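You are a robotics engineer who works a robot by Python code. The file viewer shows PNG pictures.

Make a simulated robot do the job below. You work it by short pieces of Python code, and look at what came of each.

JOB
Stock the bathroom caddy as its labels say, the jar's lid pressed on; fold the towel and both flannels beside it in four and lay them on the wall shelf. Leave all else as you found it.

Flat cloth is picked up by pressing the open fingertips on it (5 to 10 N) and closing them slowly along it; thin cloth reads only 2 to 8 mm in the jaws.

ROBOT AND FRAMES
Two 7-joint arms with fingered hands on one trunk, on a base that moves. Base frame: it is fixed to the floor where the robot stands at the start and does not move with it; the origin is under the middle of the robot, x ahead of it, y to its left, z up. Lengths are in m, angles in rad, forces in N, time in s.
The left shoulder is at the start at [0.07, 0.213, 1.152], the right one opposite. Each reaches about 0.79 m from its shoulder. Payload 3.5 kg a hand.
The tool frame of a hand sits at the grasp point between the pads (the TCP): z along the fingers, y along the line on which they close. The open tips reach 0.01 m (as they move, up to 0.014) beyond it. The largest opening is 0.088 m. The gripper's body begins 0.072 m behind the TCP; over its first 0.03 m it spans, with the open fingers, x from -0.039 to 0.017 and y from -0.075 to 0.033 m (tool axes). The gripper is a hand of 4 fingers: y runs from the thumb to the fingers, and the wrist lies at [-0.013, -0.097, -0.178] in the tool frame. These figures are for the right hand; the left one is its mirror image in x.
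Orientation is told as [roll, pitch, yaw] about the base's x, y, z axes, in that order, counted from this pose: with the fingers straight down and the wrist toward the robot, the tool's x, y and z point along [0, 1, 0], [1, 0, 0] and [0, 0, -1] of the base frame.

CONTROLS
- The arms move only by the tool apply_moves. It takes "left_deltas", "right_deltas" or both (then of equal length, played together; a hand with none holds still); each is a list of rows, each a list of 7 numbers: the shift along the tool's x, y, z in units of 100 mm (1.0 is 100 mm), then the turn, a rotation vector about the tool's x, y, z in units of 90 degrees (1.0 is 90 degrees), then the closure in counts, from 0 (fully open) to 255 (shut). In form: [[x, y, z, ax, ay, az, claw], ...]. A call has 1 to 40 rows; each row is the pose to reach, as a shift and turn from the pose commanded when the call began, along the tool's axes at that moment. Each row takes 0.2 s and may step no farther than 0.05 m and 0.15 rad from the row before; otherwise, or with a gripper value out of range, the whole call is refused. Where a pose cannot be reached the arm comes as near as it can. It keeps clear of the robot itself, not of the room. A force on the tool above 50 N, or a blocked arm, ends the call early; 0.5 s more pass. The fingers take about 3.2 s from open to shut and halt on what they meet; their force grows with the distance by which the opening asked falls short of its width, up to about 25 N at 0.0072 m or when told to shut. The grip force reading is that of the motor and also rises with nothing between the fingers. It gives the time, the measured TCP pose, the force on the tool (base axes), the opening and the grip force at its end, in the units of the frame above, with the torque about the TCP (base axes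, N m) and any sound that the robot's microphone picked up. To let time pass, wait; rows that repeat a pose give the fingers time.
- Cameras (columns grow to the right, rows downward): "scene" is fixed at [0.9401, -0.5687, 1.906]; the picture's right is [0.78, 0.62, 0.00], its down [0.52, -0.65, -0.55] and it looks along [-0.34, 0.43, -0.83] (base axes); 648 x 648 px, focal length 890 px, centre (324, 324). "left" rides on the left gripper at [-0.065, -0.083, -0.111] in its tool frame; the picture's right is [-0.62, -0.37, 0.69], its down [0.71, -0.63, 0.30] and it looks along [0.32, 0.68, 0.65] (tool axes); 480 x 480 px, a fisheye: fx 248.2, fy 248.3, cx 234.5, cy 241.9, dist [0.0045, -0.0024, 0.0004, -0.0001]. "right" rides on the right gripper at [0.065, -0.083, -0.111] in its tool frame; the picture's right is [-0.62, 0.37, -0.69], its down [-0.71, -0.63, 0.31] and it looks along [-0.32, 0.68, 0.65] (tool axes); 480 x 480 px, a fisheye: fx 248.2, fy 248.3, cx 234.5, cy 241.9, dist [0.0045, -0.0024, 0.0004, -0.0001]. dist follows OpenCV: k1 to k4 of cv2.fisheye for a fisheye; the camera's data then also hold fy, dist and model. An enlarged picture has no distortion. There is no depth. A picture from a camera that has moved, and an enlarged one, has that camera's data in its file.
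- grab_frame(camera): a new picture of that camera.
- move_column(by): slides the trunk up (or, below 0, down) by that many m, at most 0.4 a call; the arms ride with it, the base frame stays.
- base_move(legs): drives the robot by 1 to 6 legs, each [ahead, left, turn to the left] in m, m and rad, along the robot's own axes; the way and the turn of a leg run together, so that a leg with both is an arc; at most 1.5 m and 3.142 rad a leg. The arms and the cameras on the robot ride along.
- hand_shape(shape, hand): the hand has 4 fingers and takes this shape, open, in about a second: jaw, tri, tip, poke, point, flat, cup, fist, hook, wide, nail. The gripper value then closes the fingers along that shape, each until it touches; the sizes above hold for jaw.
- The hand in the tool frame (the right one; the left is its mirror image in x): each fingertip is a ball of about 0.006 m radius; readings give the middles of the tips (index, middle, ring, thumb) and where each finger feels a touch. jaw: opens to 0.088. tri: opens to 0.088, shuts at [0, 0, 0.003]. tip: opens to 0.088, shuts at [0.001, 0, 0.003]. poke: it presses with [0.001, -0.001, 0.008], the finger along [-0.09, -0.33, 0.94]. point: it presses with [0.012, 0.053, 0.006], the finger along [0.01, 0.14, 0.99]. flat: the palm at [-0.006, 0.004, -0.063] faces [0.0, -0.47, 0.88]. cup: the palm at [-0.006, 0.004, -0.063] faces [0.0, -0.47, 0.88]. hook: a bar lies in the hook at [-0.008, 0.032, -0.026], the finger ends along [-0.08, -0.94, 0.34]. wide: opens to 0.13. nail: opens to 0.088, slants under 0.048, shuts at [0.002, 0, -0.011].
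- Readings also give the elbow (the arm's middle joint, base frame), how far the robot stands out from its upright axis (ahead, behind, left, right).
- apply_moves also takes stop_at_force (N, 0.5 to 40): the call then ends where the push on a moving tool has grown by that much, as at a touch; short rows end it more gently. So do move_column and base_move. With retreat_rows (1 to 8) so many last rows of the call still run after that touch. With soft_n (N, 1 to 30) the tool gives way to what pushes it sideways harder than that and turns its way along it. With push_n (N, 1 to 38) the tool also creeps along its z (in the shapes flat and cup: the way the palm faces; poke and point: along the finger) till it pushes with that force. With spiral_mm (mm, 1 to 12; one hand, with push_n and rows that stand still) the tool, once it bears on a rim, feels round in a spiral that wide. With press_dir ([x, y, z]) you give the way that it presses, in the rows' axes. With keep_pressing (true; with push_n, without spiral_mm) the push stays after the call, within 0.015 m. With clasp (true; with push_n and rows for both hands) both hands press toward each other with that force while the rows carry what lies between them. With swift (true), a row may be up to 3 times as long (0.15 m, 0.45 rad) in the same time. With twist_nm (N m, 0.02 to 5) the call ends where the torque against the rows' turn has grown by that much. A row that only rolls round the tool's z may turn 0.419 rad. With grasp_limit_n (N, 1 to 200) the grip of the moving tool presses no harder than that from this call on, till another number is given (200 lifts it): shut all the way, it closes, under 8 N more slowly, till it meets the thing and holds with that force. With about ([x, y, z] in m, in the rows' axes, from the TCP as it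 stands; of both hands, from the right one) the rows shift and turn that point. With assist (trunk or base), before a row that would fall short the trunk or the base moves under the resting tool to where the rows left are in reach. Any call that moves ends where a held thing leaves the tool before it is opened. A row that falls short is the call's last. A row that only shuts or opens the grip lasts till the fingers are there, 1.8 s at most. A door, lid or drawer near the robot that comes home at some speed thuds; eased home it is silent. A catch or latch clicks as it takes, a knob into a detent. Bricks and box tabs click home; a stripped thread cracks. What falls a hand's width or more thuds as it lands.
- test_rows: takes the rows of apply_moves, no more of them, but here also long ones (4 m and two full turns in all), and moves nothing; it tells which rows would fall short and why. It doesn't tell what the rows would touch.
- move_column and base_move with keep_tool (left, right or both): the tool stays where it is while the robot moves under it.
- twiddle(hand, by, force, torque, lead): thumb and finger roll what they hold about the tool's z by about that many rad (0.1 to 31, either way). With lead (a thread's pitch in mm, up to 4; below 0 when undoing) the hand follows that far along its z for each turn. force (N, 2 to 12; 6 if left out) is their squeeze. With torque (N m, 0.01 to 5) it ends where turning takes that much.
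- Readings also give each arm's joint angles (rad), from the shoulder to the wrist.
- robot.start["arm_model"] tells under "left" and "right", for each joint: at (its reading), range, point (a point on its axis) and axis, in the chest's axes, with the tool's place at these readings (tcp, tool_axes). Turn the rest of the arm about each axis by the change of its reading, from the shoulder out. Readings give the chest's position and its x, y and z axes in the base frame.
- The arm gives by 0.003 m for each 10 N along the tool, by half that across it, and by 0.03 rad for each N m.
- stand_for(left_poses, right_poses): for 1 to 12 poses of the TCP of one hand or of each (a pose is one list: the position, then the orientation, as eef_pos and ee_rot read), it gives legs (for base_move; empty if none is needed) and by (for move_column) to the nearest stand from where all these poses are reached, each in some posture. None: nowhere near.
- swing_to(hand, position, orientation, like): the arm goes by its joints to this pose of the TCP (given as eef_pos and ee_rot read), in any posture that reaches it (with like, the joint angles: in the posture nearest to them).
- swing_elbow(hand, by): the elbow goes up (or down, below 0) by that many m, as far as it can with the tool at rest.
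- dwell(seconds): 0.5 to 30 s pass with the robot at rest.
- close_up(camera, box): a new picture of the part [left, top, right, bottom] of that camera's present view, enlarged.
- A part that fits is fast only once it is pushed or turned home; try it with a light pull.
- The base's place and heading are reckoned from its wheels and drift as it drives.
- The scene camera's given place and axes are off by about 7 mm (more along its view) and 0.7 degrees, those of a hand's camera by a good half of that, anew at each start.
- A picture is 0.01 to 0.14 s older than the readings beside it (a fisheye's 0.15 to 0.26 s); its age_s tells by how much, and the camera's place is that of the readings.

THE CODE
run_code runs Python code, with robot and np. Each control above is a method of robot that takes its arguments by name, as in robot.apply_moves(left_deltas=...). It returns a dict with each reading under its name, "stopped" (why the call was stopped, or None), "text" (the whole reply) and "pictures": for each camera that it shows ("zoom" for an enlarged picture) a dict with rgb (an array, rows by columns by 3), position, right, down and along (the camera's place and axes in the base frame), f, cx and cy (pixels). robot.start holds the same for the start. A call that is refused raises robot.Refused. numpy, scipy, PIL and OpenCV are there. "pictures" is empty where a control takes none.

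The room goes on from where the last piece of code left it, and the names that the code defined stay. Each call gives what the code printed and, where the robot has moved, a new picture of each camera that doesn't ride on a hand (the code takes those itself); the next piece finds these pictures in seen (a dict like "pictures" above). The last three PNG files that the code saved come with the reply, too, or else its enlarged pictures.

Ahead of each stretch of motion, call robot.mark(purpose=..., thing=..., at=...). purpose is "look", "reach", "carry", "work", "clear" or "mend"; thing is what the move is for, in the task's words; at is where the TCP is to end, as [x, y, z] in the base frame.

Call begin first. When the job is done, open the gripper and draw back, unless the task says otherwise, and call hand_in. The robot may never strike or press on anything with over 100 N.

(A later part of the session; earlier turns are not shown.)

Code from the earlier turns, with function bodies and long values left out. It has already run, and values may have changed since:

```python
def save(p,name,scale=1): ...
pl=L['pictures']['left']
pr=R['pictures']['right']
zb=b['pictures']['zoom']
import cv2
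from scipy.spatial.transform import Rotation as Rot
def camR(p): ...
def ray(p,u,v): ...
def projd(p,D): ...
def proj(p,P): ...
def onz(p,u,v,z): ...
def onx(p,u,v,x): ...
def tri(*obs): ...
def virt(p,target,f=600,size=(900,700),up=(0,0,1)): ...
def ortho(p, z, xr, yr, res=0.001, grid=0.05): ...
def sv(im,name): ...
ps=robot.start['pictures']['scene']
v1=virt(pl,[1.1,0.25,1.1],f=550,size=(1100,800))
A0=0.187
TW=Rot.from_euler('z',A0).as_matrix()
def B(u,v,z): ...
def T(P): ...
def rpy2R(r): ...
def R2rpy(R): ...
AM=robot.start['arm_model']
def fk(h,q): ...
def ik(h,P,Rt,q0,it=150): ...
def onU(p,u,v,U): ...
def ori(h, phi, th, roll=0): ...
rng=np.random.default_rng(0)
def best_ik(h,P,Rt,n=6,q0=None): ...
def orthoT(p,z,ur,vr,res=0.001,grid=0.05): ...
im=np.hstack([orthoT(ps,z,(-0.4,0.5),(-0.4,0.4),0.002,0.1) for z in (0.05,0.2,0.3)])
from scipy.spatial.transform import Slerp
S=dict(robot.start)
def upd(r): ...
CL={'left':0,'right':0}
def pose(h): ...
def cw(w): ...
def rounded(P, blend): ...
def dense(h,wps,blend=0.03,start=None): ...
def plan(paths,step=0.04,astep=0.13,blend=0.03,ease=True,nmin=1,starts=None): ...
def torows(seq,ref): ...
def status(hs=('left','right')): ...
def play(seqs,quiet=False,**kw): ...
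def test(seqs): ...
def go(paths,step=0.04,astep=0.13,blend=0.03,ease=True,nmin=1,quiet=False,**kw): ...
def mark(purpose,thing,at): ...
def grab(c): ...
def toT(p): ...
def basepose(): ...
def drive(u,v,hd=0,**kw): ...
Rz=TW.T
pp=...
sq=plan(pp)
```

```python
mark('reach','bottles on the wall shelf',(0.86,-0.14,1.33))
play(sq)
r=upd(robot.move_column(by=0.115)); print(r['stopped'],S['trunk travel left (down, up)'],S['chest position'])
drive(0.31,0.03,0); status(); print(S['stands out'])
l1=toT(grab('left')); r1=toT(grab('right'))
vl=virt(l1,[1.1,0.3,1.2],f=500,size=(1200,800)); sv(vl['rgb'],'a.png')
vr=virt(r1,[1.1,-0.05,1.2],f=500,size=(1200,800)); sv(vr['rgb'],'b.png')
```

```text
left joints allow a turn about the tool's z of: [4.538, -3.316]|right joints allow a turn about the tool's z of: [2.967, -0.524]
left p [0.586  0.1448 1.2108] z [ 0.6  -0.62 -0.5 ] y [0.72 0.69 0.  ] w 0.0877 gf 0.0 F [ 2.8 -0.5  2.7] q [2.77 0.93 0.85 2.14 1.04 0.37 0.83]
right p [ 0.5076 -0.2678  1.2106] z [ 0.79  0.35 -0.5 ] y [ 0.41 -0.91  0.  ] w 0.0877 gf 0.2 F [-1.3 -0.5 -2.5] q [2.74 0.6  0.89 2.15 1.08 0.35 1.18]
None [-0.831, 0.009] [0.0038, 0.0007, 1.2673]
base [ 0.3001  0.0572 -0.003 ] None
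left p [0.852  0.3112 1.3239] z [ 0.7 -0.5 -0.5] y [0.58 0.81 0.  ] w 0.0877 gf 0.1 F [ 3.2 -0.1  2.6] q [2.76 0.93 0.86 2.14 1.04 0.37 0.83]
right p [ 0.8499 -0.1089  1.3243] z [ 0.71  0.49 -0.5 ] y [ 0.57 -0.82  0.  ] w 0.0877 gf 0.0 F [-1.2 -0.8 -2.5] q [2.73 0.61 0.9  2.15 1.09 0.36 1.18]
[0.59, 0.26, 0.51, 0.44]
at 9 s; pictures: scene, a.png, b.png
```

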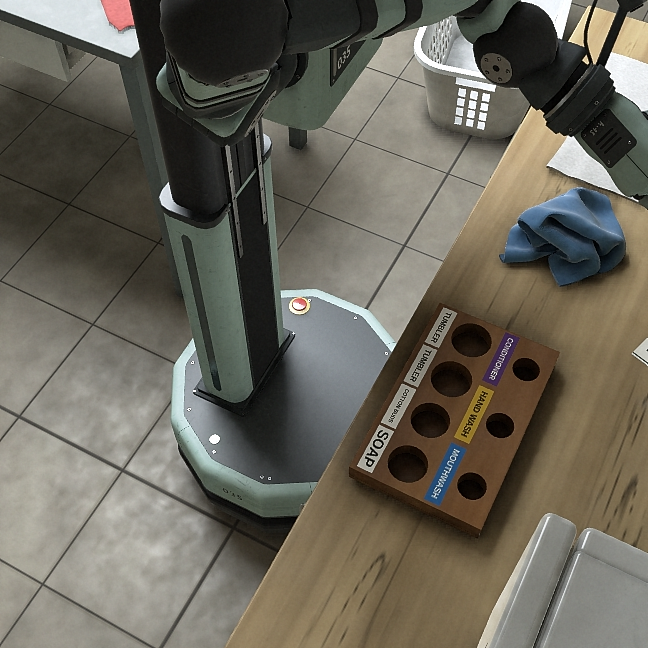

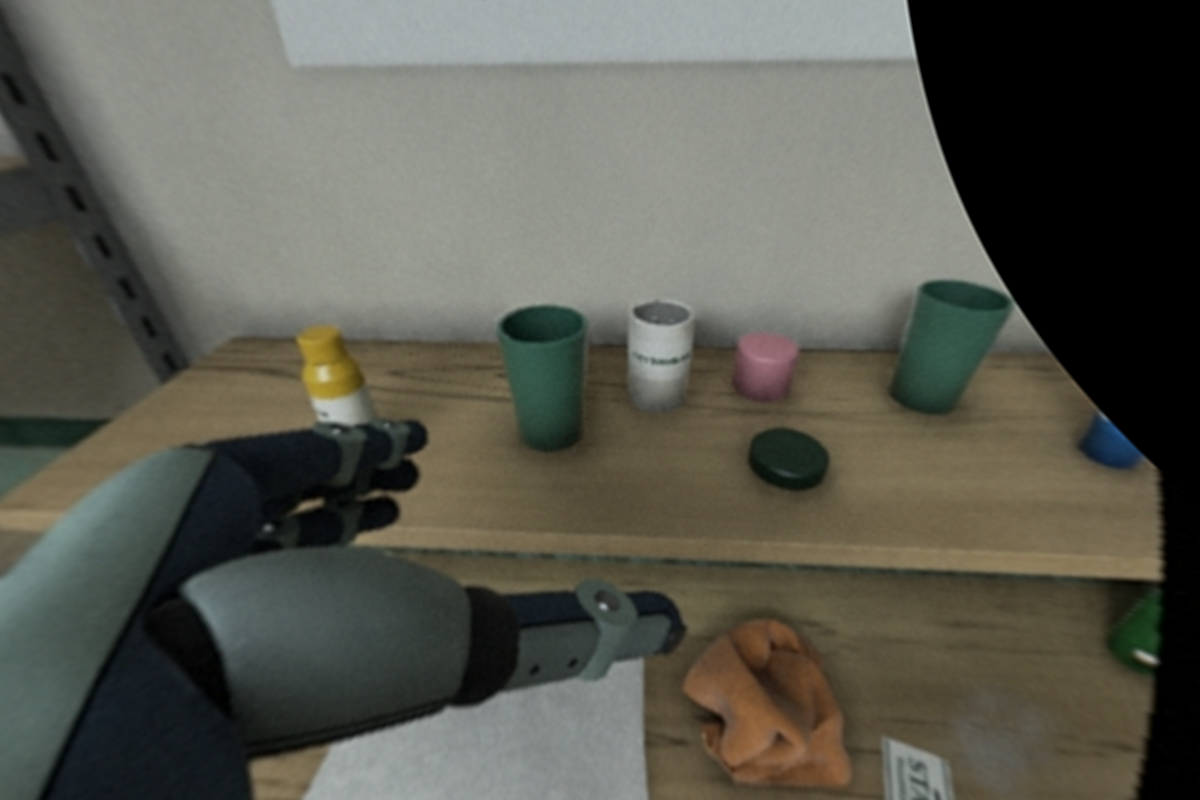

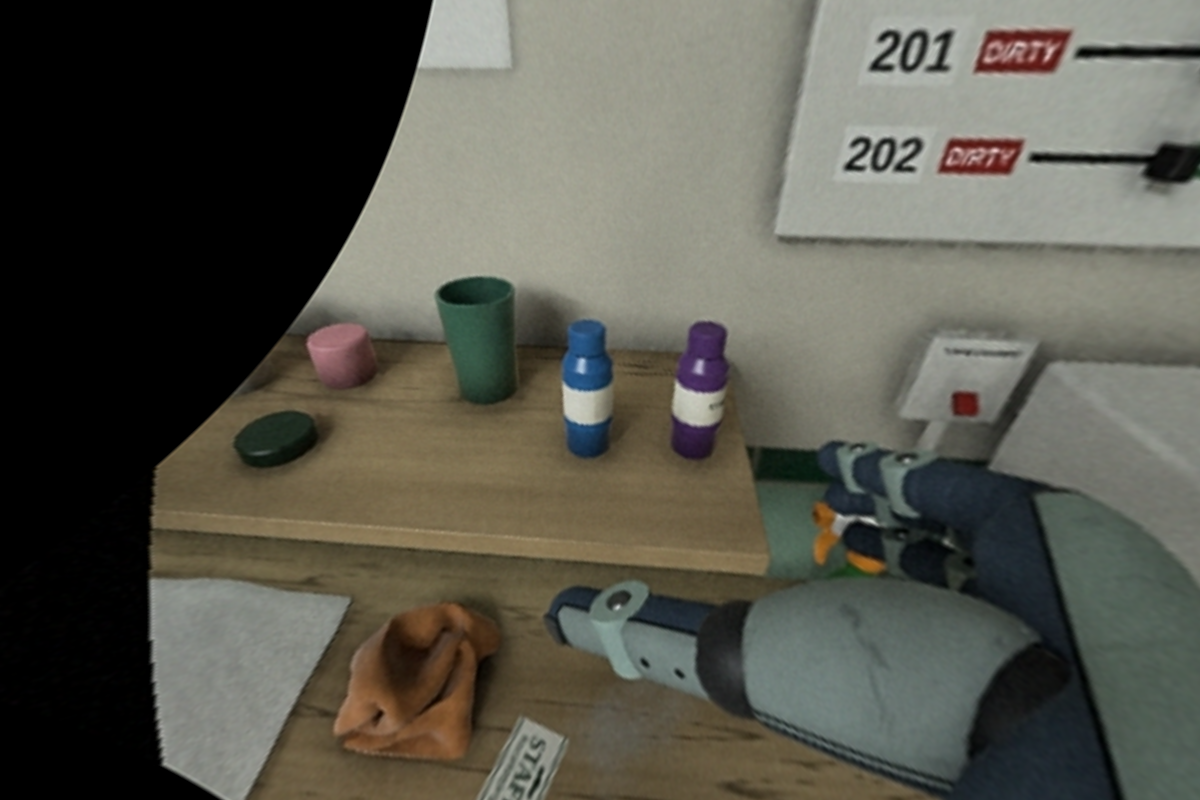

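```python
plT=toT(pl); prT=toT(pr); psT=toT(ps); v1T=toT(v1); zbT=toT(zb)
print('soap top',tri((vl,767,346),(vr,338,336)))
print('lid top',tri((vl,789,453),(vr,275,433)))
print('tumbR top',tri((vl,965,295),(vr,475,291)))
print('flannel corner',tri((vl,850,785),(vr,464,757)))
print('card',tri((vl,884,738),(vr,523,716)))
print('shelf corner',tri((v1T,777,299),(vr,766,556)))
print('purple top',tri((v1T,709,195),(vr,708,327)),'blue top',tri((v1T,632,196),(vr,587,327)))
print('tumbL top',tri((v1T,250,212),(vl,542,324)),'jar top',tri((v1T,348,229),(vl,661,313)))
sv(ortho(l1,1.222,(0.9,1.25),(-0.25,0.75),0.0008),'a.png')
sv(ortho(r1,1.222,(0.9,1.25),(-0.25,0.75),0.0008),'b.png')
sv(np.vstack([ortho(l1,0.897,(0.6,1.25),(-0.25,0.75),0.001),ortho(r1,0.897,(0.6,1.25),(-0.25,0.75),0.001)]),'c.png')
```

```text
soap top (array([1.1081, 0.169 , 1.2494]), [0.0012, 0.0012])
lid top (array([1.01  , 0.171 , 1.2227]), [0.0009, 0.0009])
tumbR top (array([1.0975, 0.0432, 1.2977]), [0.0023, 0.0023])
flannel corner (array([0.9425, 0.0662, 0.8972]), [0.0006, 0.0006])
card (array([0.9836, 0.0187, 0.8941]), [0.0011, 0.0011])
shelf corner (array([ 0.9253, -0.1466,  1.2256]), [0.0022, 0.0022])
purple top (array([ 1.0104, -0.1122,  1.3141]), [0.0054, 0.0054]) blue top (array([ 1.0106, -0.0436,  1.3124]), [0.0057, 0.0057])
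tumbL top (array([1.0302, 0.33  , 1.3037]), [0.0021, 0.0021]) jar top (array([1.0791, 0.2542, 1.2913]), [0.0024, 0.0024])
at 9 s; pictures: a.png, b.png, c.png
```

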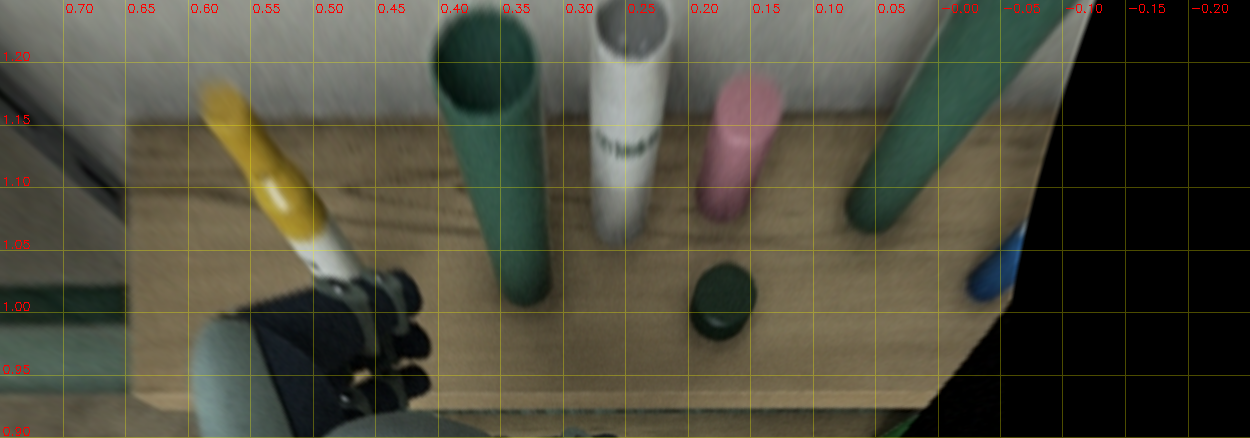

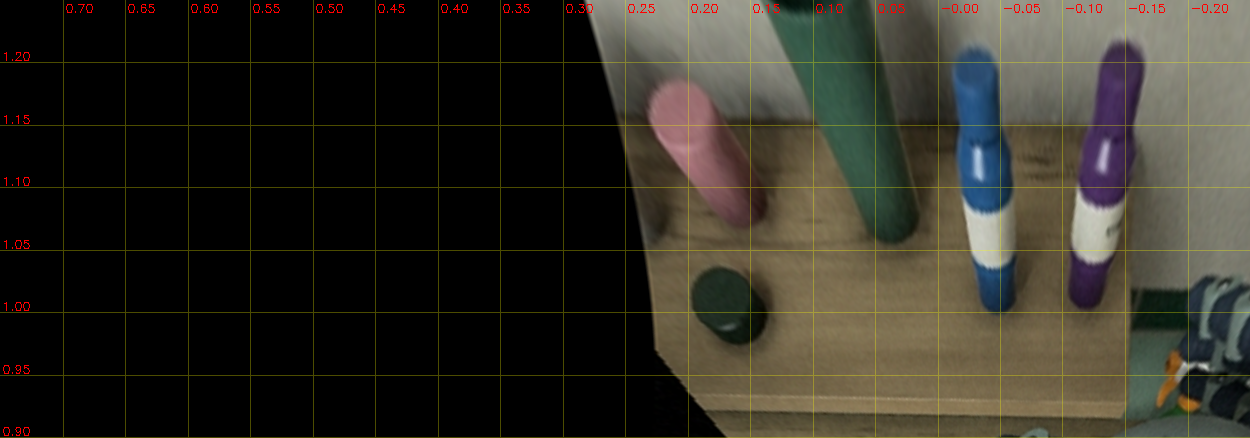

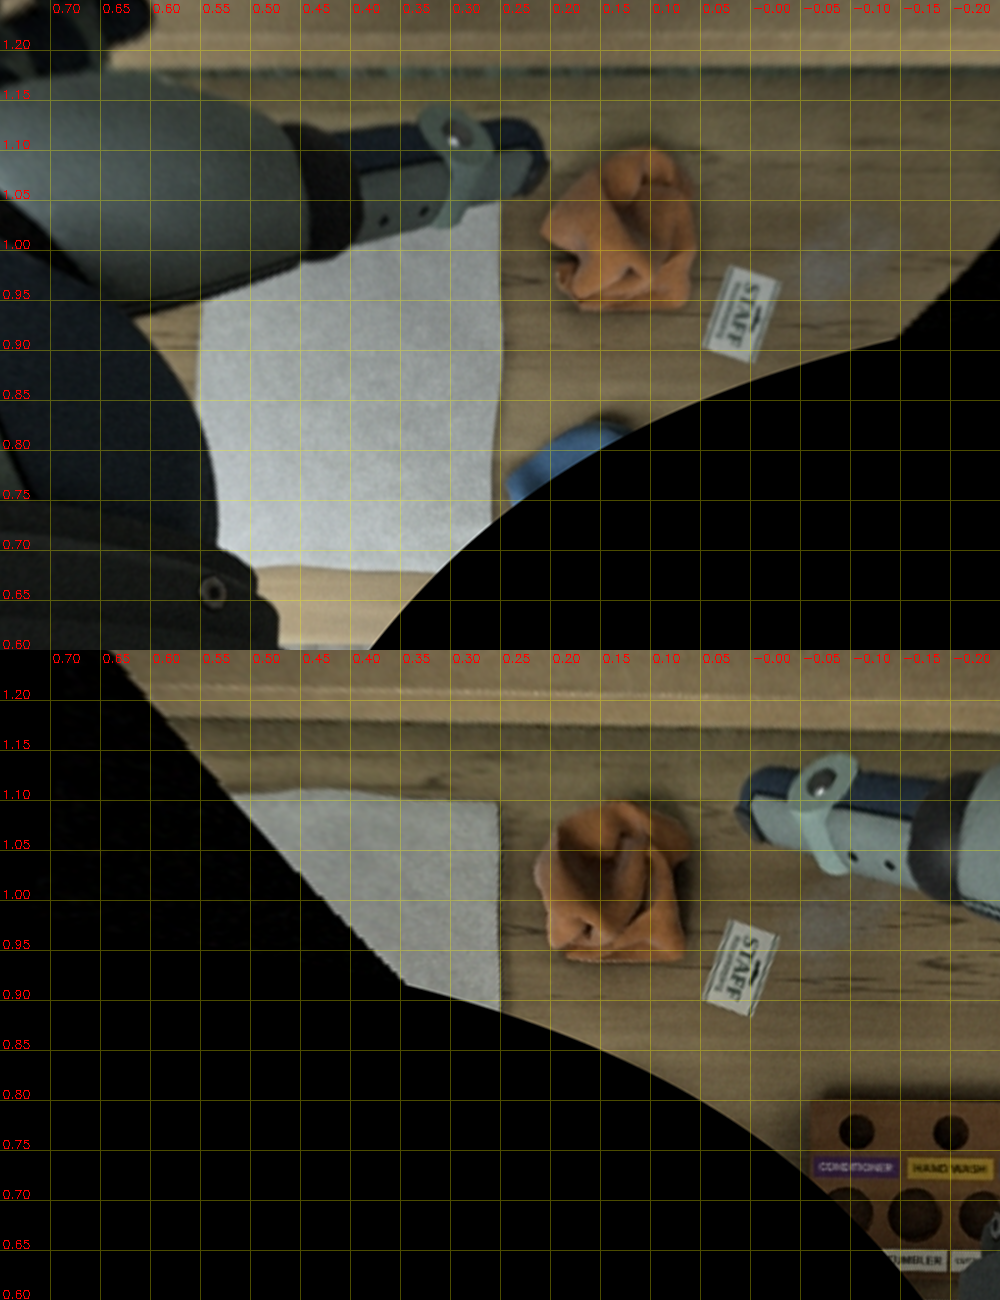

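```python
def zoomat(cam,pfull,P,half=40):
    u,v=proj(pfull,P); W=pfull['rgb'].shape[0]
    box=[int(max(0,u-half)),int(max(0,v-half)),int(min(W,u+half)),int(min(W,v+half))]
    return toT(robot.close_up(camera=cam,box=box)['pictures']['zoom'])
def upright(cam,pfull,P,span=0.14,px=420):
    P=np.array(P,float); d=np.linalg.norm(P-pfull['position'])
    half=max(20,int(pfull['f']*span/d*0.72))
    z=zoomat(cam,pfull,P,half)
    return virt(z,P,f=px*d/span,size=(px,px))
def ring(im,p,c,r,col=(255,0,0),n=48,ax=None):
    a=np.linspace(0,2*np.pi,n,endpoint=False)
    P=np.array(c)+r*np.stack([np.cos(a),np.sin(a),0*a],1)
    for u,v in proj(p,P): cv2.circle(im,(int(round(u)),int(round(v))),1,col,-1)
def ticks(im,st=50):
    im=im.copy()
    for i in range(0,im.shape[1],st): cv2.line(im,(i,0),(i,6),(255,255,0),1); cv2.putText(im,str(i),(i+2,16),0,0.35,(255,255,0),1)
    for i in range(0,im.shape[0],st): cv2.line(im,(0,i),(6,i),(255,255,0),1); cv2.putText(im,str(i),(8,i+4),0,0.35,(255,255,0),1)
    return im
Z={}
for n,cam,pf,P in [('purple','right',r1,(1.03,-0.12,1.26)),('blue','right',r1,(1.025,-0.047,1.26)),('tumbR','right',r1,(1.097,0.043,1.255)),('soapR','right',r1,(1.108,0.169,1.23)),('lidR','right',r1,(1.01,0.171,1.217)),('tumbRl','left',l1,(1.097,0.043,1.255)),
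                   ('yellow','left',l1,(1.02,0.47,1.26)),('tumbL','left',l1,(1.035,0.333,1.255)),('jar','left',l1,(1.09,0.255,1.25)),('soap','left',l1,(1.108,0.169,1.23)),('lid','left',l1,(1.01,0.171,1.217))]:
    Z[n]=upright(cam,pf,P,px=400)
def sheet(ims,nc=3):
    ims=list(ims)
    while len(ims)%nc: ims.append(np.zeros_like(ims[0]))
    return np.vstack([np.hstack(ims[i:i+nc]) for i in range(0,len(ims),nc)])
ks=list(Z)
sv(sheet([ticks(Z[k]['rgb']) for k in ks[:6]]),'a.png'); sv(sheet([ticks(Z[k]['rgb']) for k in ks[6:]]),'b.png')
```

```text
at 9 s; pictures: a.png, b.png
```

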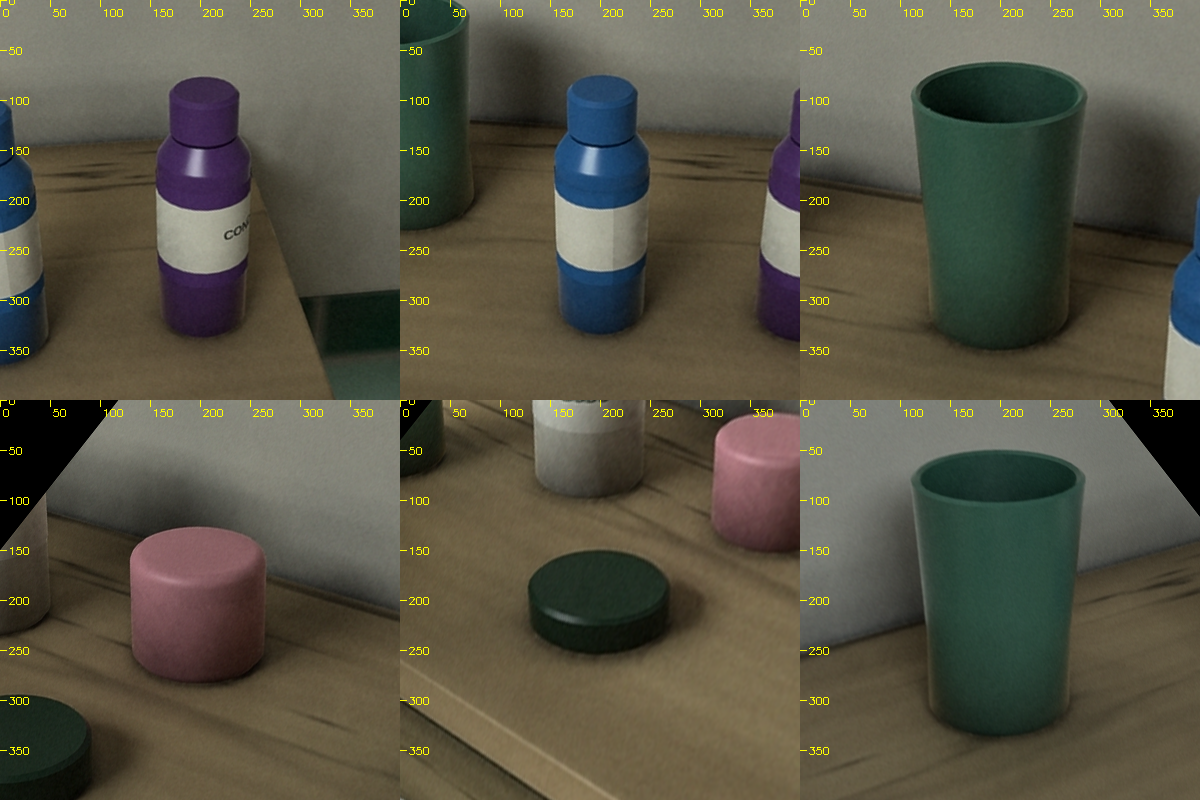

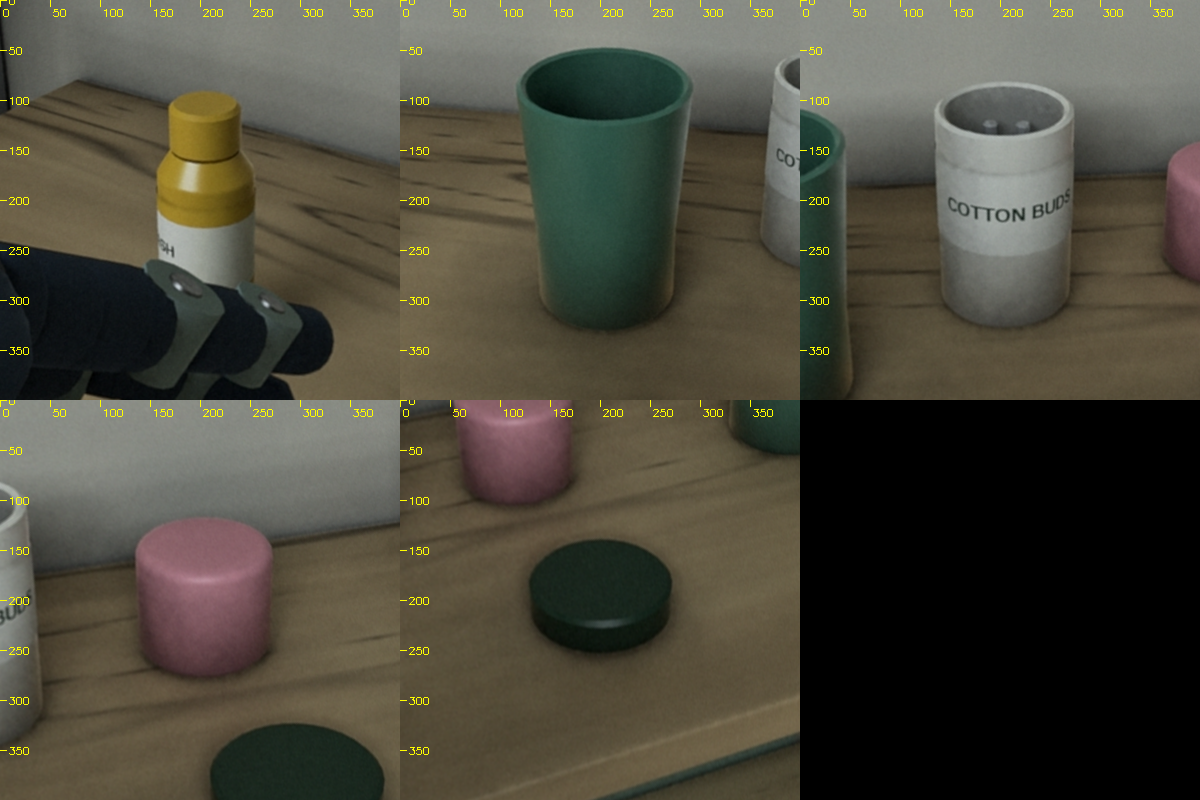

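```python
print('tumbR',tri((Z['tumbR'],200,92),(Z['tumbRl'],198,78)))
print('soap',tri((Z['soapR'],198,155),(Z['soap'],204,148)))
print('lid',tri((Z['lidR'],198,185),(Z['lid'],200,181)))
def basefit(p,uc,vb,wpx,z):
    P=onz(p,uc,vb,z); d=P-p['position']; h=d.copy(); h[2]=0; h/=np.linalg.norm(h)
    r=0.02
    for _ in range(5):
        c=P+h*r; r=wpx/2/p['f']*np.dot(c-p['position'],p['along'])
    return c,2*r
def topz(p,u,v,c):
    d=ray(p,u,v); o=p['position']; t=np.dot(c[:2]-o[:2],d[:2])/np.dot(d[:2],d[:2]); return o+d*t
def wid(p,w,P): return w/p['f']*np.dot(P-p['position'],p['along'])
M={'purple':(203,336,84,205,93,70),'blue':(201,333,85,202,91,70),'tumbR':(200,349,139,200,92,174),'tumbRl':(199,335,141,198,78,174),'soapR':(198,282,132,198,155,135),'soap':(205,276,131,204,148,136),'lidR':(198,253,139,198,185,141),'lid':(200,251,138,200,181,142),'tumbL':(206,328,134,204,86,175),'jar':(205,326,128,204,109,139)}
for z in (1.208,1.212):
  for k,m in M.items():
    c,d=basefit(Z[k],m[0],m[1],m[2],z); t=topz(Z[k],m[3],m[4],c); print(z,k,c,round(d,4),'top',t,round(wid(Z[k],m[5],t),4))
```

```text
tumbR (array([1.0975, 0.0429, 1.2974]), [0.0021, 0.0021])
soap (array([1.106 , 0.168 , 1.2496]), [0.0014, 0.0014])
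lid (array([1.0095, 0.1709, 1.2244]), [0.001, 0.001])
1.208 purple [ 1.0345 -0.1219  1.208 ] 0.0322 top [ 1.0344 -0.1224  1.2989] 0.0233
1.208 blue [ 1.0313 -0.0467  1.208 ] 0.0328 top [ 1.0313 -0.047   1.2991] 0.0233
1.208 tumbR [1.0998 0.044  1.208 ] 0.0514 top [1.0998 0.044  1.2942] 0.0587
1.208 tumbRl [1.1088 0.0353 1.208 ] 0.0528 top [1.109  0.0356 1.2951] 0.0605
1.208 soapR [1.1111 0.172  1.208 ] 0.0475 top [1.1112 0.172  1.2453] 0.047
1.208 soap [1.1161 0.1645 1.208 ] 0.0478 top [1.1162 0.165  1.2458] 0.0476
1.208 lidR [1.0132 0.175  1.208 ] 0.0497 top [1.0132 0.175  1.2201] 0.0497
1.208 lid [1.0175 0.1678 1.208 ] 0.0499 top [1.0175 0.1678 1.2192] 0.0504
1.208 tumbL [1.0483 0.333  1.208 ] 0.0519 top [1.0481 0.3341 1.2927] 0.0596
1.208 jar [1.0973 0.2525 1.208 ] 0.0479 top [1.0973 0.2531 1.2814] 0.0476
1.212 purple [ 1.0295 -0.1211  1.212 ] 0.0316 top [ 1.0295 -0.1216  1.3014] 0.0229
1.212 blue [ 1.0263 -0.0473  1.212 ] 0.0322 top [ 1.0263 -0.0475  1.3015] 0.0229
1.212 tumbR [1.0937 0.0419 1.212 ] 0.0505 top [1.0937 0.0419 1.2967] 0.0577
1.212 tumbRl [1.1026 0.0396 1.212 ] 0.0518 top [1.1028 0.0399 1.2976] 0.0594
1.212 soapR [1.1048 0.1677 1.212 ] 0.0467 top [1.1048 0.1677 1.2486] 0.0462
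1.212 soap [1.1097 0.1666 1.212 ] 0.047 top [1.1098 0.167  1.2491] 0.0468
1.212 lidR [1.0085 0.1706 1.212 ] 0.0488 top [1.0086 0.1706 1.2239] 0.0488
1.212 lid [1.0128 0.1698 1.212 ] 0.049 top [1.0128 0.1698 1.223 ] 0.0495
1.212 tumbL [1.0431 0.3321 1.212 ] 0.051 top [1.0429 0.3331 1.2952] 0.0586
1.212 jar [1.0912 0.253  1.212 ] 0.0471 top [1.0913 0.2536 1.2841] 0.0467
at 9 s; pictures: none, as the robot has not moved
```

```python
zc1=zoomat('right',r1,(0.75,-0.17,0.927),75)
a=ortho(zc1,0.927,(0.6,0.85),(-0.35,-0.02),0.0004,0.02); b=ortho(zbT,0.927,(0.6,0.85),(-0.35,-0.02),0.0004,0.02)
sv(np.vstack([a,b]),'a.png')
zs=toT(robot.close_up(camera='scene',box=[380,310,520,500])['pictures']['zoom'])
sv(np.clip(255*(zs['rgb']/255.)**0.55,0,255).astype(np.uint8),'b.png')
```

```text
at 9 s; pictures: a.png, b.png
```

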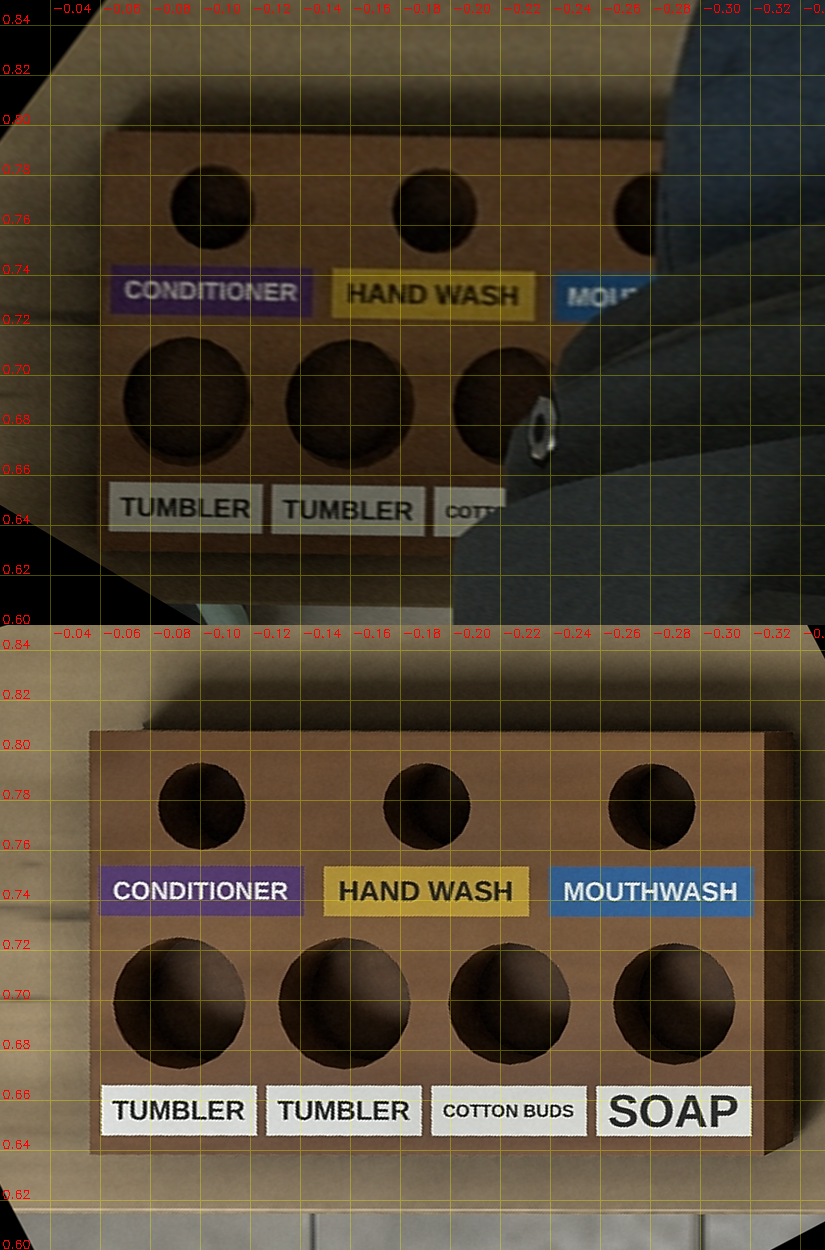

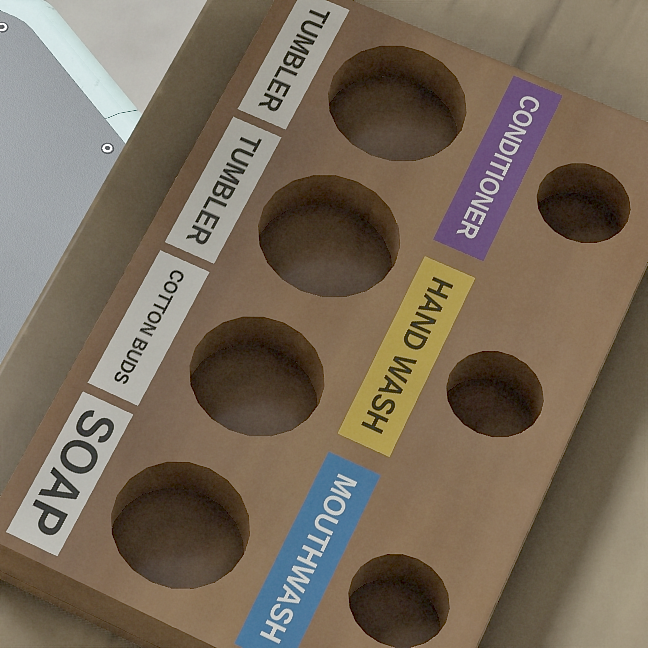

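```python
ZS=1.213
yel=onz(Z['yellow'],205,107,1.302); print(yel, wid(Z['yellow'],72,yel))
pur=np.array([1.029,-0.121,0]); 
def gpose(h,c,zg,phi,th,deep=0.002):
    Rm=ori(h,phi,th); a=Rm[:,2].copy(); a[2]=0; a/=np.linalg.norm(a)
    return np.array([c[0],c[1],zg])+a*deep,Rm,a
gl,Rl,al=gpose('left',yel,ZS+0.053,25,25); gr,Rr,ar=gpose('right',pur,ZS+0.053,30,25)
sq=plan({'left':[(gl-al*0.055+[0,0,0.005],Rl,cw(0.066))],'right':[(gr-ar*0.055+[0,0,0.005],Rr,cw(0.062))]}); t=test(sq)
if 'every row' in t['text']:
    mark('reach','hand wash and conditioner bottles',gr); play(sq)
    l2=toT(grab('left')); r2=toT(grab('right'))
    Z['y2']=upright('left',l2,[yel[0],yel[1],1.26],0.16,600); Z['p2']=upright('right',r2,[pur[0],pur[1],1.26],0.16,600)
    for k,c in (('y2',yel),('p2',pur)):
        ring(Z[k]['rgb'],Z[k],[c[0],c[1],ZS],0.016); ring(Z[k]['rgb'],Z[k],[c[0],c[1],1.302],0.0115)
    sv(sheet([ticks(Z[k]['rgb']) for k in('y2','p2')],2),'a.png')
```

```text
[1.0081 0.4596 1.302 ] 0.022917082042802826
8 rows: every row is in reach
left fingertips at the last pose, as now bent (base frame): [[0.868, 0.698, 1.276], [0.863, 0.7, 1.263], [0.855, 0.702, 1.251], [0.84, 0.603, 1.272]]
right fingertips at the last pose, as now bent (base frame): [[1.027, 0.003, 1.276], [1.024, -0.001, 1.263], [1.017, -0.007, 1.251], [0.96, 0.076, 1.272]]
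left joints allow a turn about the tool's z of: [1.92, -1.92]|right joints allow a turn about the tool's z of: [3.491, -2.618]
left p [0.9582 0.4822 1.2717] z [ 0.82 -0.38 -0.42] y [ 0.42  0.91 -0.  ] w 0.0656 gf 0.1 F [3.  0.1 2.5] q [2.44 1.1  0.76 1.63 0.57 0.42 0.32]
right p [ 0.9814 -0.1473  1.2723] z [ 0.79  0.45 -0.42] y [ 0.5  -0.87  0.  ] w 0.0624 gf 0.0 F [-0.9 -0.3 -3.2] q [2.38 0.54 0.78 1.7  0.75 0.54 0.93]
at 11 s; pictures: scene, a.png
```

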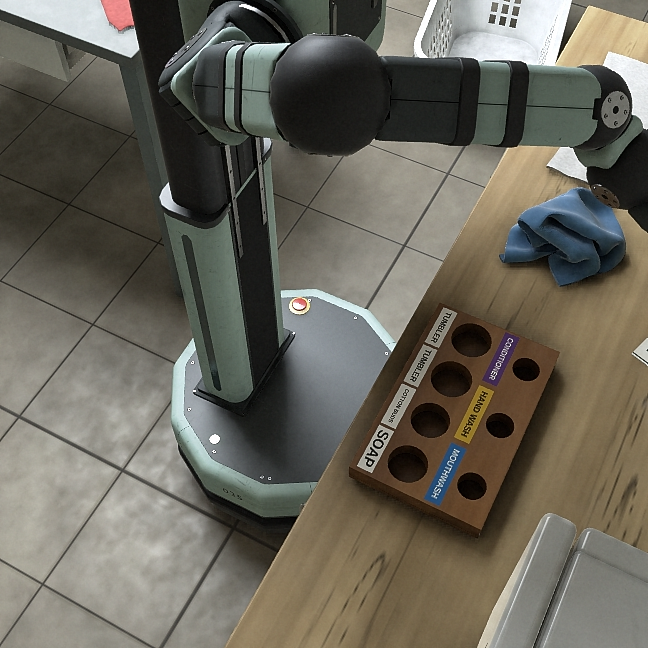

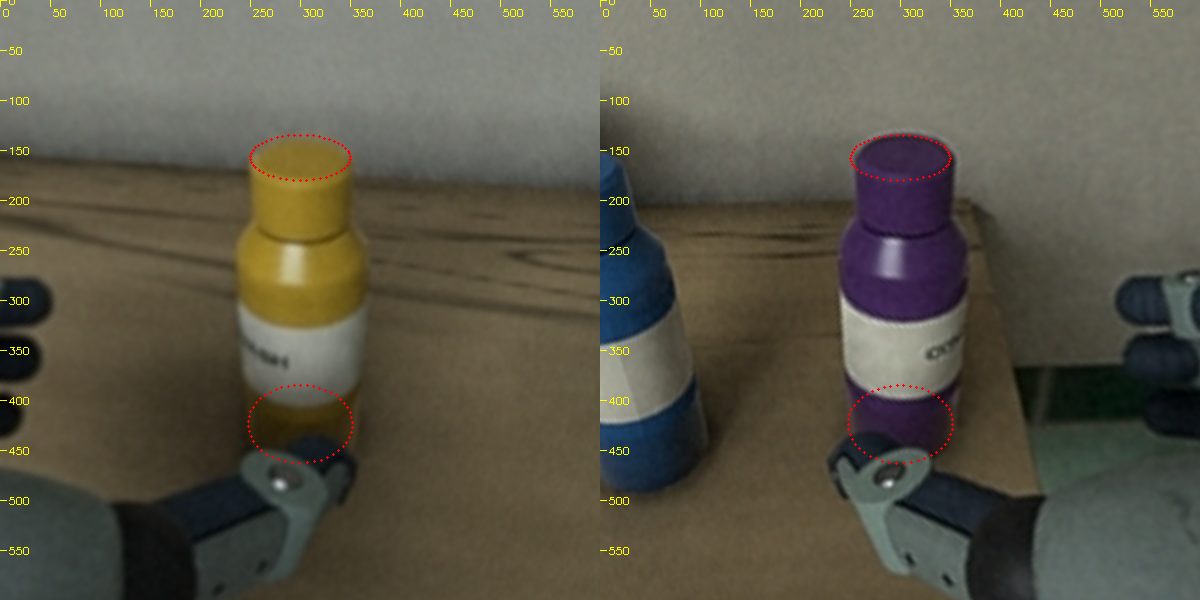

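```python
def hold(hs,c,n=2,quiet=False,**kw):
    if isinstance(hs,str): hs=[hs]
    cs=c if isinstance(c,dict) else {h:c for h in hs}
    r=upd(robot.apply_moves(**{h+'_deltas':[[0,0,0,0,0,0,int(round(cs[h]))]]*n for h in hs},**kw))
    for h in hs: CL[h]=cs[h]
    extra=[l for l in r['text'].split('\n') if not l.startswith(('left_','right_','t:','trunk travel','robot x','stands out','chest ')) and 'joints allow' not in l]
    if extra: print('|'.join(extra))
    if not quiet: status(hs)
    return r
def tips(h):
    p,Rm=pose(h); return p+np.array(S[h+'_fingertips'])@Rm.T
gr[1]-=0.0008
go({'left':[(gl,Rl,cw(0.056))],'right':[(gr,Rr,cw(0.056))]},step=0.02)
r=hold(['left','right'],255,2,grasp_limit_n=14); print(r['text'])
l3=toT(grab('left')); r3=toT(grab('right'))
Z['y3']=upright('left',l3,[yel[0],yel[1],1.26],0.14,600); Z['p3']=upright('right',r3,[pur[0],pur[1],1.26],0.14,600)
for k,c,h in (('y3',yel,'left'),('p3',pur,'right')):
    ring(Z[k]['rgb'],Z[k],[c[0],c[1],ZS],0.016); ring(Z[k]['rgb'],Z[k],[c[0],c[1],1.302],0.0115)
    for u,v in proj(Z[k],tips(h)): cv2.circle(Z[k]['rgb'],(int(u),int(v)),3,(0,255,0),-1)
sv(sheet([ticks(Z[k]['rgb']) for k in('y3','p3')],2),'a.png')
```

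```text
left joints allow a turn about the tool's z of: [1.745, -1.047]|right joints allow a turn about the tool's z of: [1.92, -2.094]
left p [1.01   0.4588 1.2666] z [ 0.82 -0.38 -0.43] y [0.42 0.91 0.  ] w 0.0563 gf 0.0 F [2.9 0.3 2.5] q [2.29 0.9  0.78 1.43 0.51 0.38 0.4 ]
right p [ 1.031  -0.1214  1.2661] z [ 0.79  0.45 -0.42] y [ 0.5  -0.87  0.  ] w 0.056 gf 0.2 F [-0.7 -0.2 -3. ] q [2.26 0.39 0.8  1.44 0.69 0.46 0.9 ]
left p [1.01   0.4584 1.2668] z [ 0.82 -0.38 -0.43] y [0.42 0.91 0.  ] w 0.0237 gf 13.8 F [3.  0.7 3.6] q [2.29 0.9  0.78 1.43 0.51 0.38 0.4 ]
right p [ 1.0308 -0.1216  1.2666] z [ 0.79  0.45 -0.42] y [ 0.5  -0.87  0.  ] w 0.0202 gf 13.8 F [-0.6 -0.4 -2.5] q [2.26 0.39 0.8  1.44 0.69 0.46 0.89]
t: 15.3
left_eef_pos: [0.9072, 0.6382, 1.2668]
left_ee_rot: [-1.129, -0.002, 1.321]
left_ft_force: [2.8, 1.2, 3.6]
left_mean force: [2.88, 0.91, 2.85]
left_moment: [-0.08, 0.45, -0.02]
left_grip_width: 0.0237
left_grasp_force: 13.8
left_shape: jaw
left_fingertips: [[-0.0043, 0.0145, 0.0026], [0.01, 0.0168, 0.003], [0.023, 0.0159, 0.0001], [-0.0016, -0.0212, 0.0016]]
left_touch: [[-0.0039, 0.0122, 0.002], [0.0095, 0.0128, 0.0033], [0.0217, 0.012, 0.001], [-0.0005, -0.0168, 0.001]]
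left_joint angles: [2.292, 0.902, 0.785, 1.428, 0.51, 0.375, 0.401]
left_elbow: [0.4329, 0.583, 1.3828]
right_eef_pos: [1.0354, 0.0722, 1.2666]
right_ee_rot: [1.133, -0.002, -0.862]
right_ft_force: [-0.5, -0.5, -2.5]
right_mean force: [-0.55, -0.33, -2.82]
right_moment: [0.1, -0.43, 0.08]
right_grip_width: 0.0202
right_grasp_force: 13.8
right_shape: jaw
right_fingertips: [[0.0044, 0.0118, 0.004], [-0.01, 0.016, 0.003], [-0.0223, 0.0157, -0.0002], [0.0015, -0.0207, 0.0021]]
right_touch: [[0.0044, 0.0099, 0.0004], [-0.0104, 0.0128, 0.0021], [-0.0229, 0.0116, 0.0002], [-0.0004, -0.0171, -0.0007]]
right_joint angles: [2.255, 0.391, 0.796, 1.445, 0.693, 0.464, 0.894]
right_elbow: [0.634, -0.13, 1.4289]
left joints allow a turn about the tool's z of: [1.745, -1.047]
right joints allow a turn about the tool's z of: [1.92, -2.094]
trunk travel left (down, up): [-0.831, 0.009]
robot x, y, heading: [0.2842, 0.112, 0.184]
stands out: [0.75, 0.26, 0.5, 0.38]
chest position: [0.2873, 0.1182, 1.2668]
chest axes: [[0.9832, 0.1824, -0.0036], [-0.1824, 0.9832, -0.0008], [0.0034, 0.0015, 1.0]]
at 15 s; pictures: scene, a.png
```

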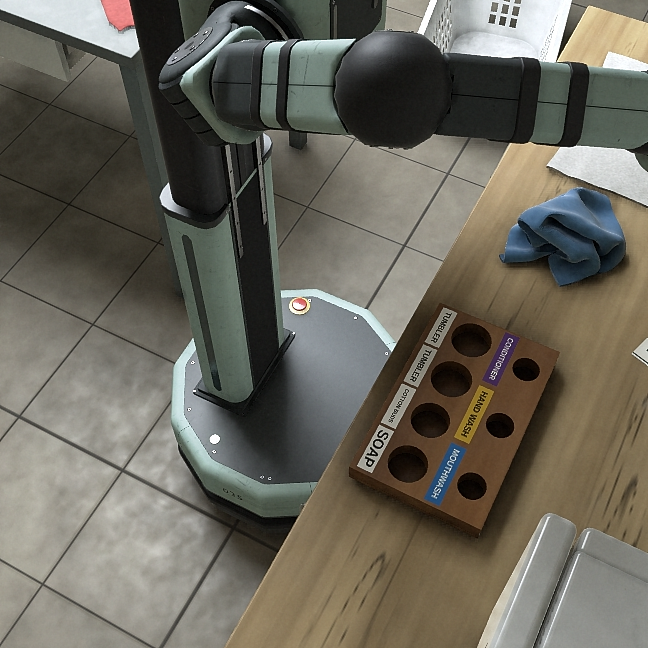

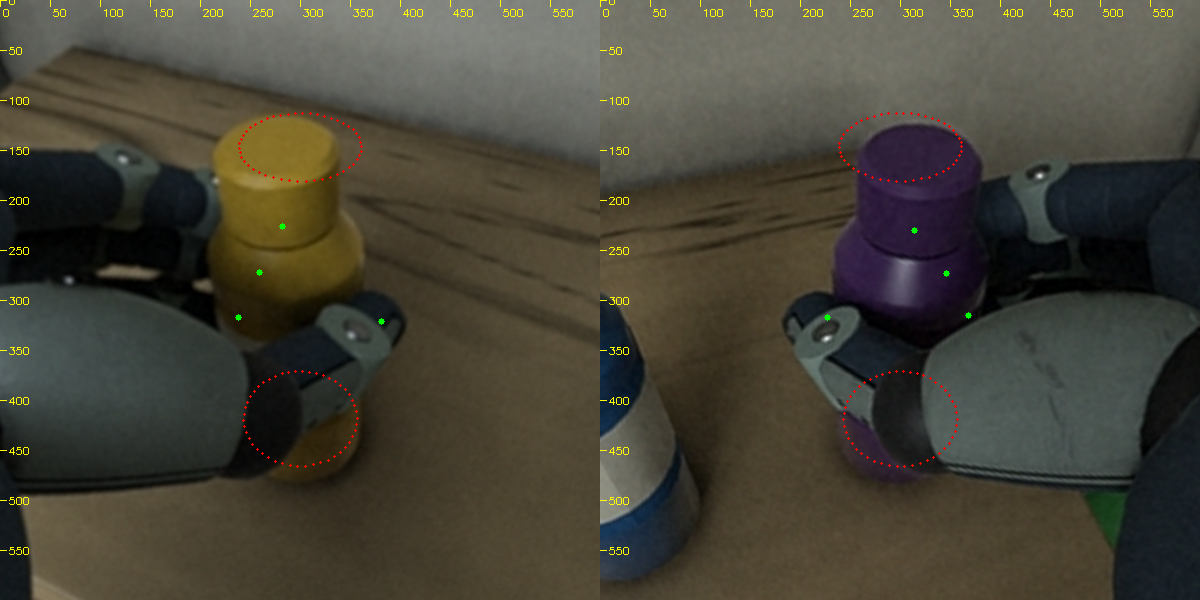

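```python
mark('carry','hand wash bottle',(0.766,-0.194,0.995))
pL,_=pose('left'); pR,_=pose('right')
go({'left':[(pL+[0,0,0.025],),((0.86,0.40,1.29),ori('left',35,25))],'right':[(pR+[0,0,0.025],),((0.84,-0.11,1.29),ori('right',25,25))]},blend=0.02)
drive(0.318,-0.02,-0.003)
sq=plan({'left':[((0.80,0.10,1.12),ori('left',48,25)),((0.766,-0.18,1.04),ori('left',55,25)),((0.766,-0.194,0.997),)]},blend=0.05); t=test(sq)
if 'every row' in t['text']:
    play(sq)
    l4=toT(grab('left')); s4=toT(grab('scene'))
    Z['h']=upright('left',l4,[0.766,-0.194,0.965],0.17,650); Z['s']=upright('scene',s4,[0.778,-0.19,0.975],0.17,650)
    sv(sheet([ticks(Z[k]['rgb']) for k in('h','s')],2),'a.png'); save(l4,'b.png',2)
```

```text
STOPPED stopped in row 3 (right hand): the held thing left the tool; the commanded pose is now the measured one
left joints allow a turn about the tool's z of: [2.443, -1.222]|right joints allow a turn about the tool's z of: [3.316, -2.793]|stopped in row 3 (right hand): the held thing left the tool; the commanded pose is now the measured one
left p [0.9771 0.4446 1.2891] z [ 0.8  -0.41 -0.43] y [0.46 0.89 0.  ] w 0.0227 gf 14.3 F [3.1 0.2 1.9] q [2.43 0.99 0.78 1.59 0.6  0.39 0.39]
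right p [ 0.9864 -0.119   1.2883] z [ 0.79  0.44 -0.42] y [ 0.48 -0.88  0.  ] w 0.0 gf 3.6 F [-0.7 -0.3 -2.9] q [2.38 0.44 0.83 1.66 0.85 0.51 1.02]
base [ 0.3163 -0.0144 -0.003 ] None
20 rows: every row is in reach
left fingertips at the last pose, as now bent (base frame): [[0.802, -0.038, 1.001], [0.799, -0.033, 0.987], [0.792, -0.028, 0.976], [0.775, -0.063, 0.996]]
STOPPED stopped in row 6 (left hand): the held thing left the tool; the commanded pose is now the measured one
left joints allow a turn about the tool's z of: [4.363, -3.491]|heard: thud|stopped in row 6 (left hand): the held thing left the tool; the commanded pose is now the measured one
left p [0.8962 0.2371 1.207 ] z [ 0.72 -0.55 -0.42] y [0.61 0.79 0.  ] w 0.0061 gf 0.0 F [ 3.6 -0.3  3.2] q [1.78 1.22 1.54 2.18 0.82 0.81 0.39]
Traceback (most recent call last):
  File "code16", line 10, in <module>
    Z['h']=upright('left',l4,[0.766,-0.194,0.965],0.17,650); Z['s']=upright('scene',s4,[0.778,-0.19,0.975],0.17,650)
           ~~~~~~~^^^^^^^^^^^^^^^^^^^^^^^^^^^^^^^^^^^^^^^^^
  File "code11", line 9, in upright
    z=zoomat(cam,pfull,P,half)
  File "code11", line 5, in zoomat
    return toT(robot.close_up(camera=cam,box=box)['pictures']['zoom'])
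               ~~~~~~~~~~~~~~^^^^^^^^^^^^^^^^^^^^
Refused: 505 is not a number from 0 to 480
at 21 s; pictures: scene
```

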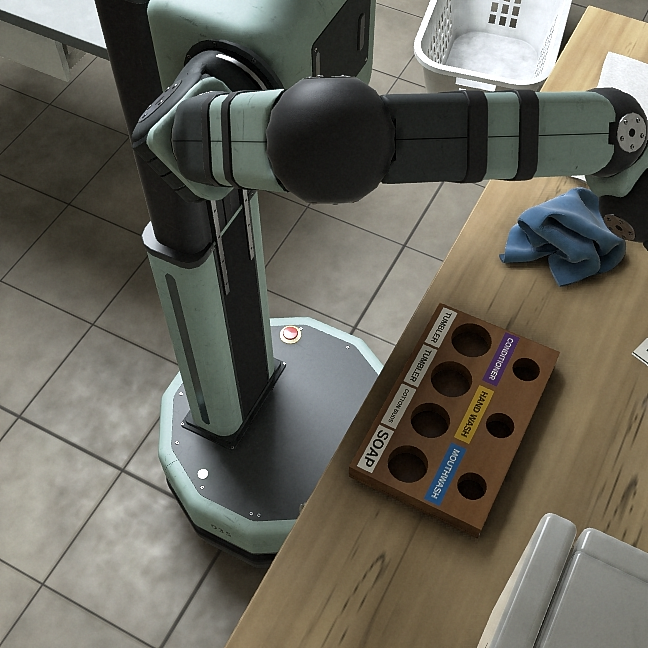

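```python
class Stop(Exception): pass
_play=play
def play(seqs,quiet=False,ok=False,**kw):
    r=_play(seqs,quiet,**kw)
    if r['stopped'] and not ok and not any(k in kw for k in('stop_at_force',)): raise Stop(r['stopped'])
    return r
def go(paths,step=0.04,astep=0.13,blend=0.03,ease=True,nmin=1,quiet=False,**kw):
    return play(plan(paths,step,astep,blend,ease,nmin),quiet,**kw)
status()
l4=toT(grab('left')); r4=toT(grab('right'))
vl=virt(l4,[1.1,0.25,1.0],f=450,size=(1200,900)); sv(vl['rgb'],'a.png')
vr=virt(r4,[1.1,-0.12,1.2],f=450,size=(1200,900)); sv(vr['rgb'],'b.png')
```

```text
left p [0.8962 0.2371 1.207 ] z [ 0.72 -0.55 -0.42] y [0.61 0.79 0.  ] w 0.0061 gf 0.0 F [ 3.6 -0.3  3.2] q [1.78 1.22 1.54 2.18 0.82 0.81 0.39]
right p [ 1.0014 -0.1955  1.2905] z [ 0.8   0.44 -0.42] y [ 0.48 -0.88  0.  ] w 0.0 gf 2.8 F [-1.  -0.7 -3.3] q [2.38 0.44 0.83 1.66 0.85 0.51 1.02]
at 21 s; pictures: a.png, b.png
```

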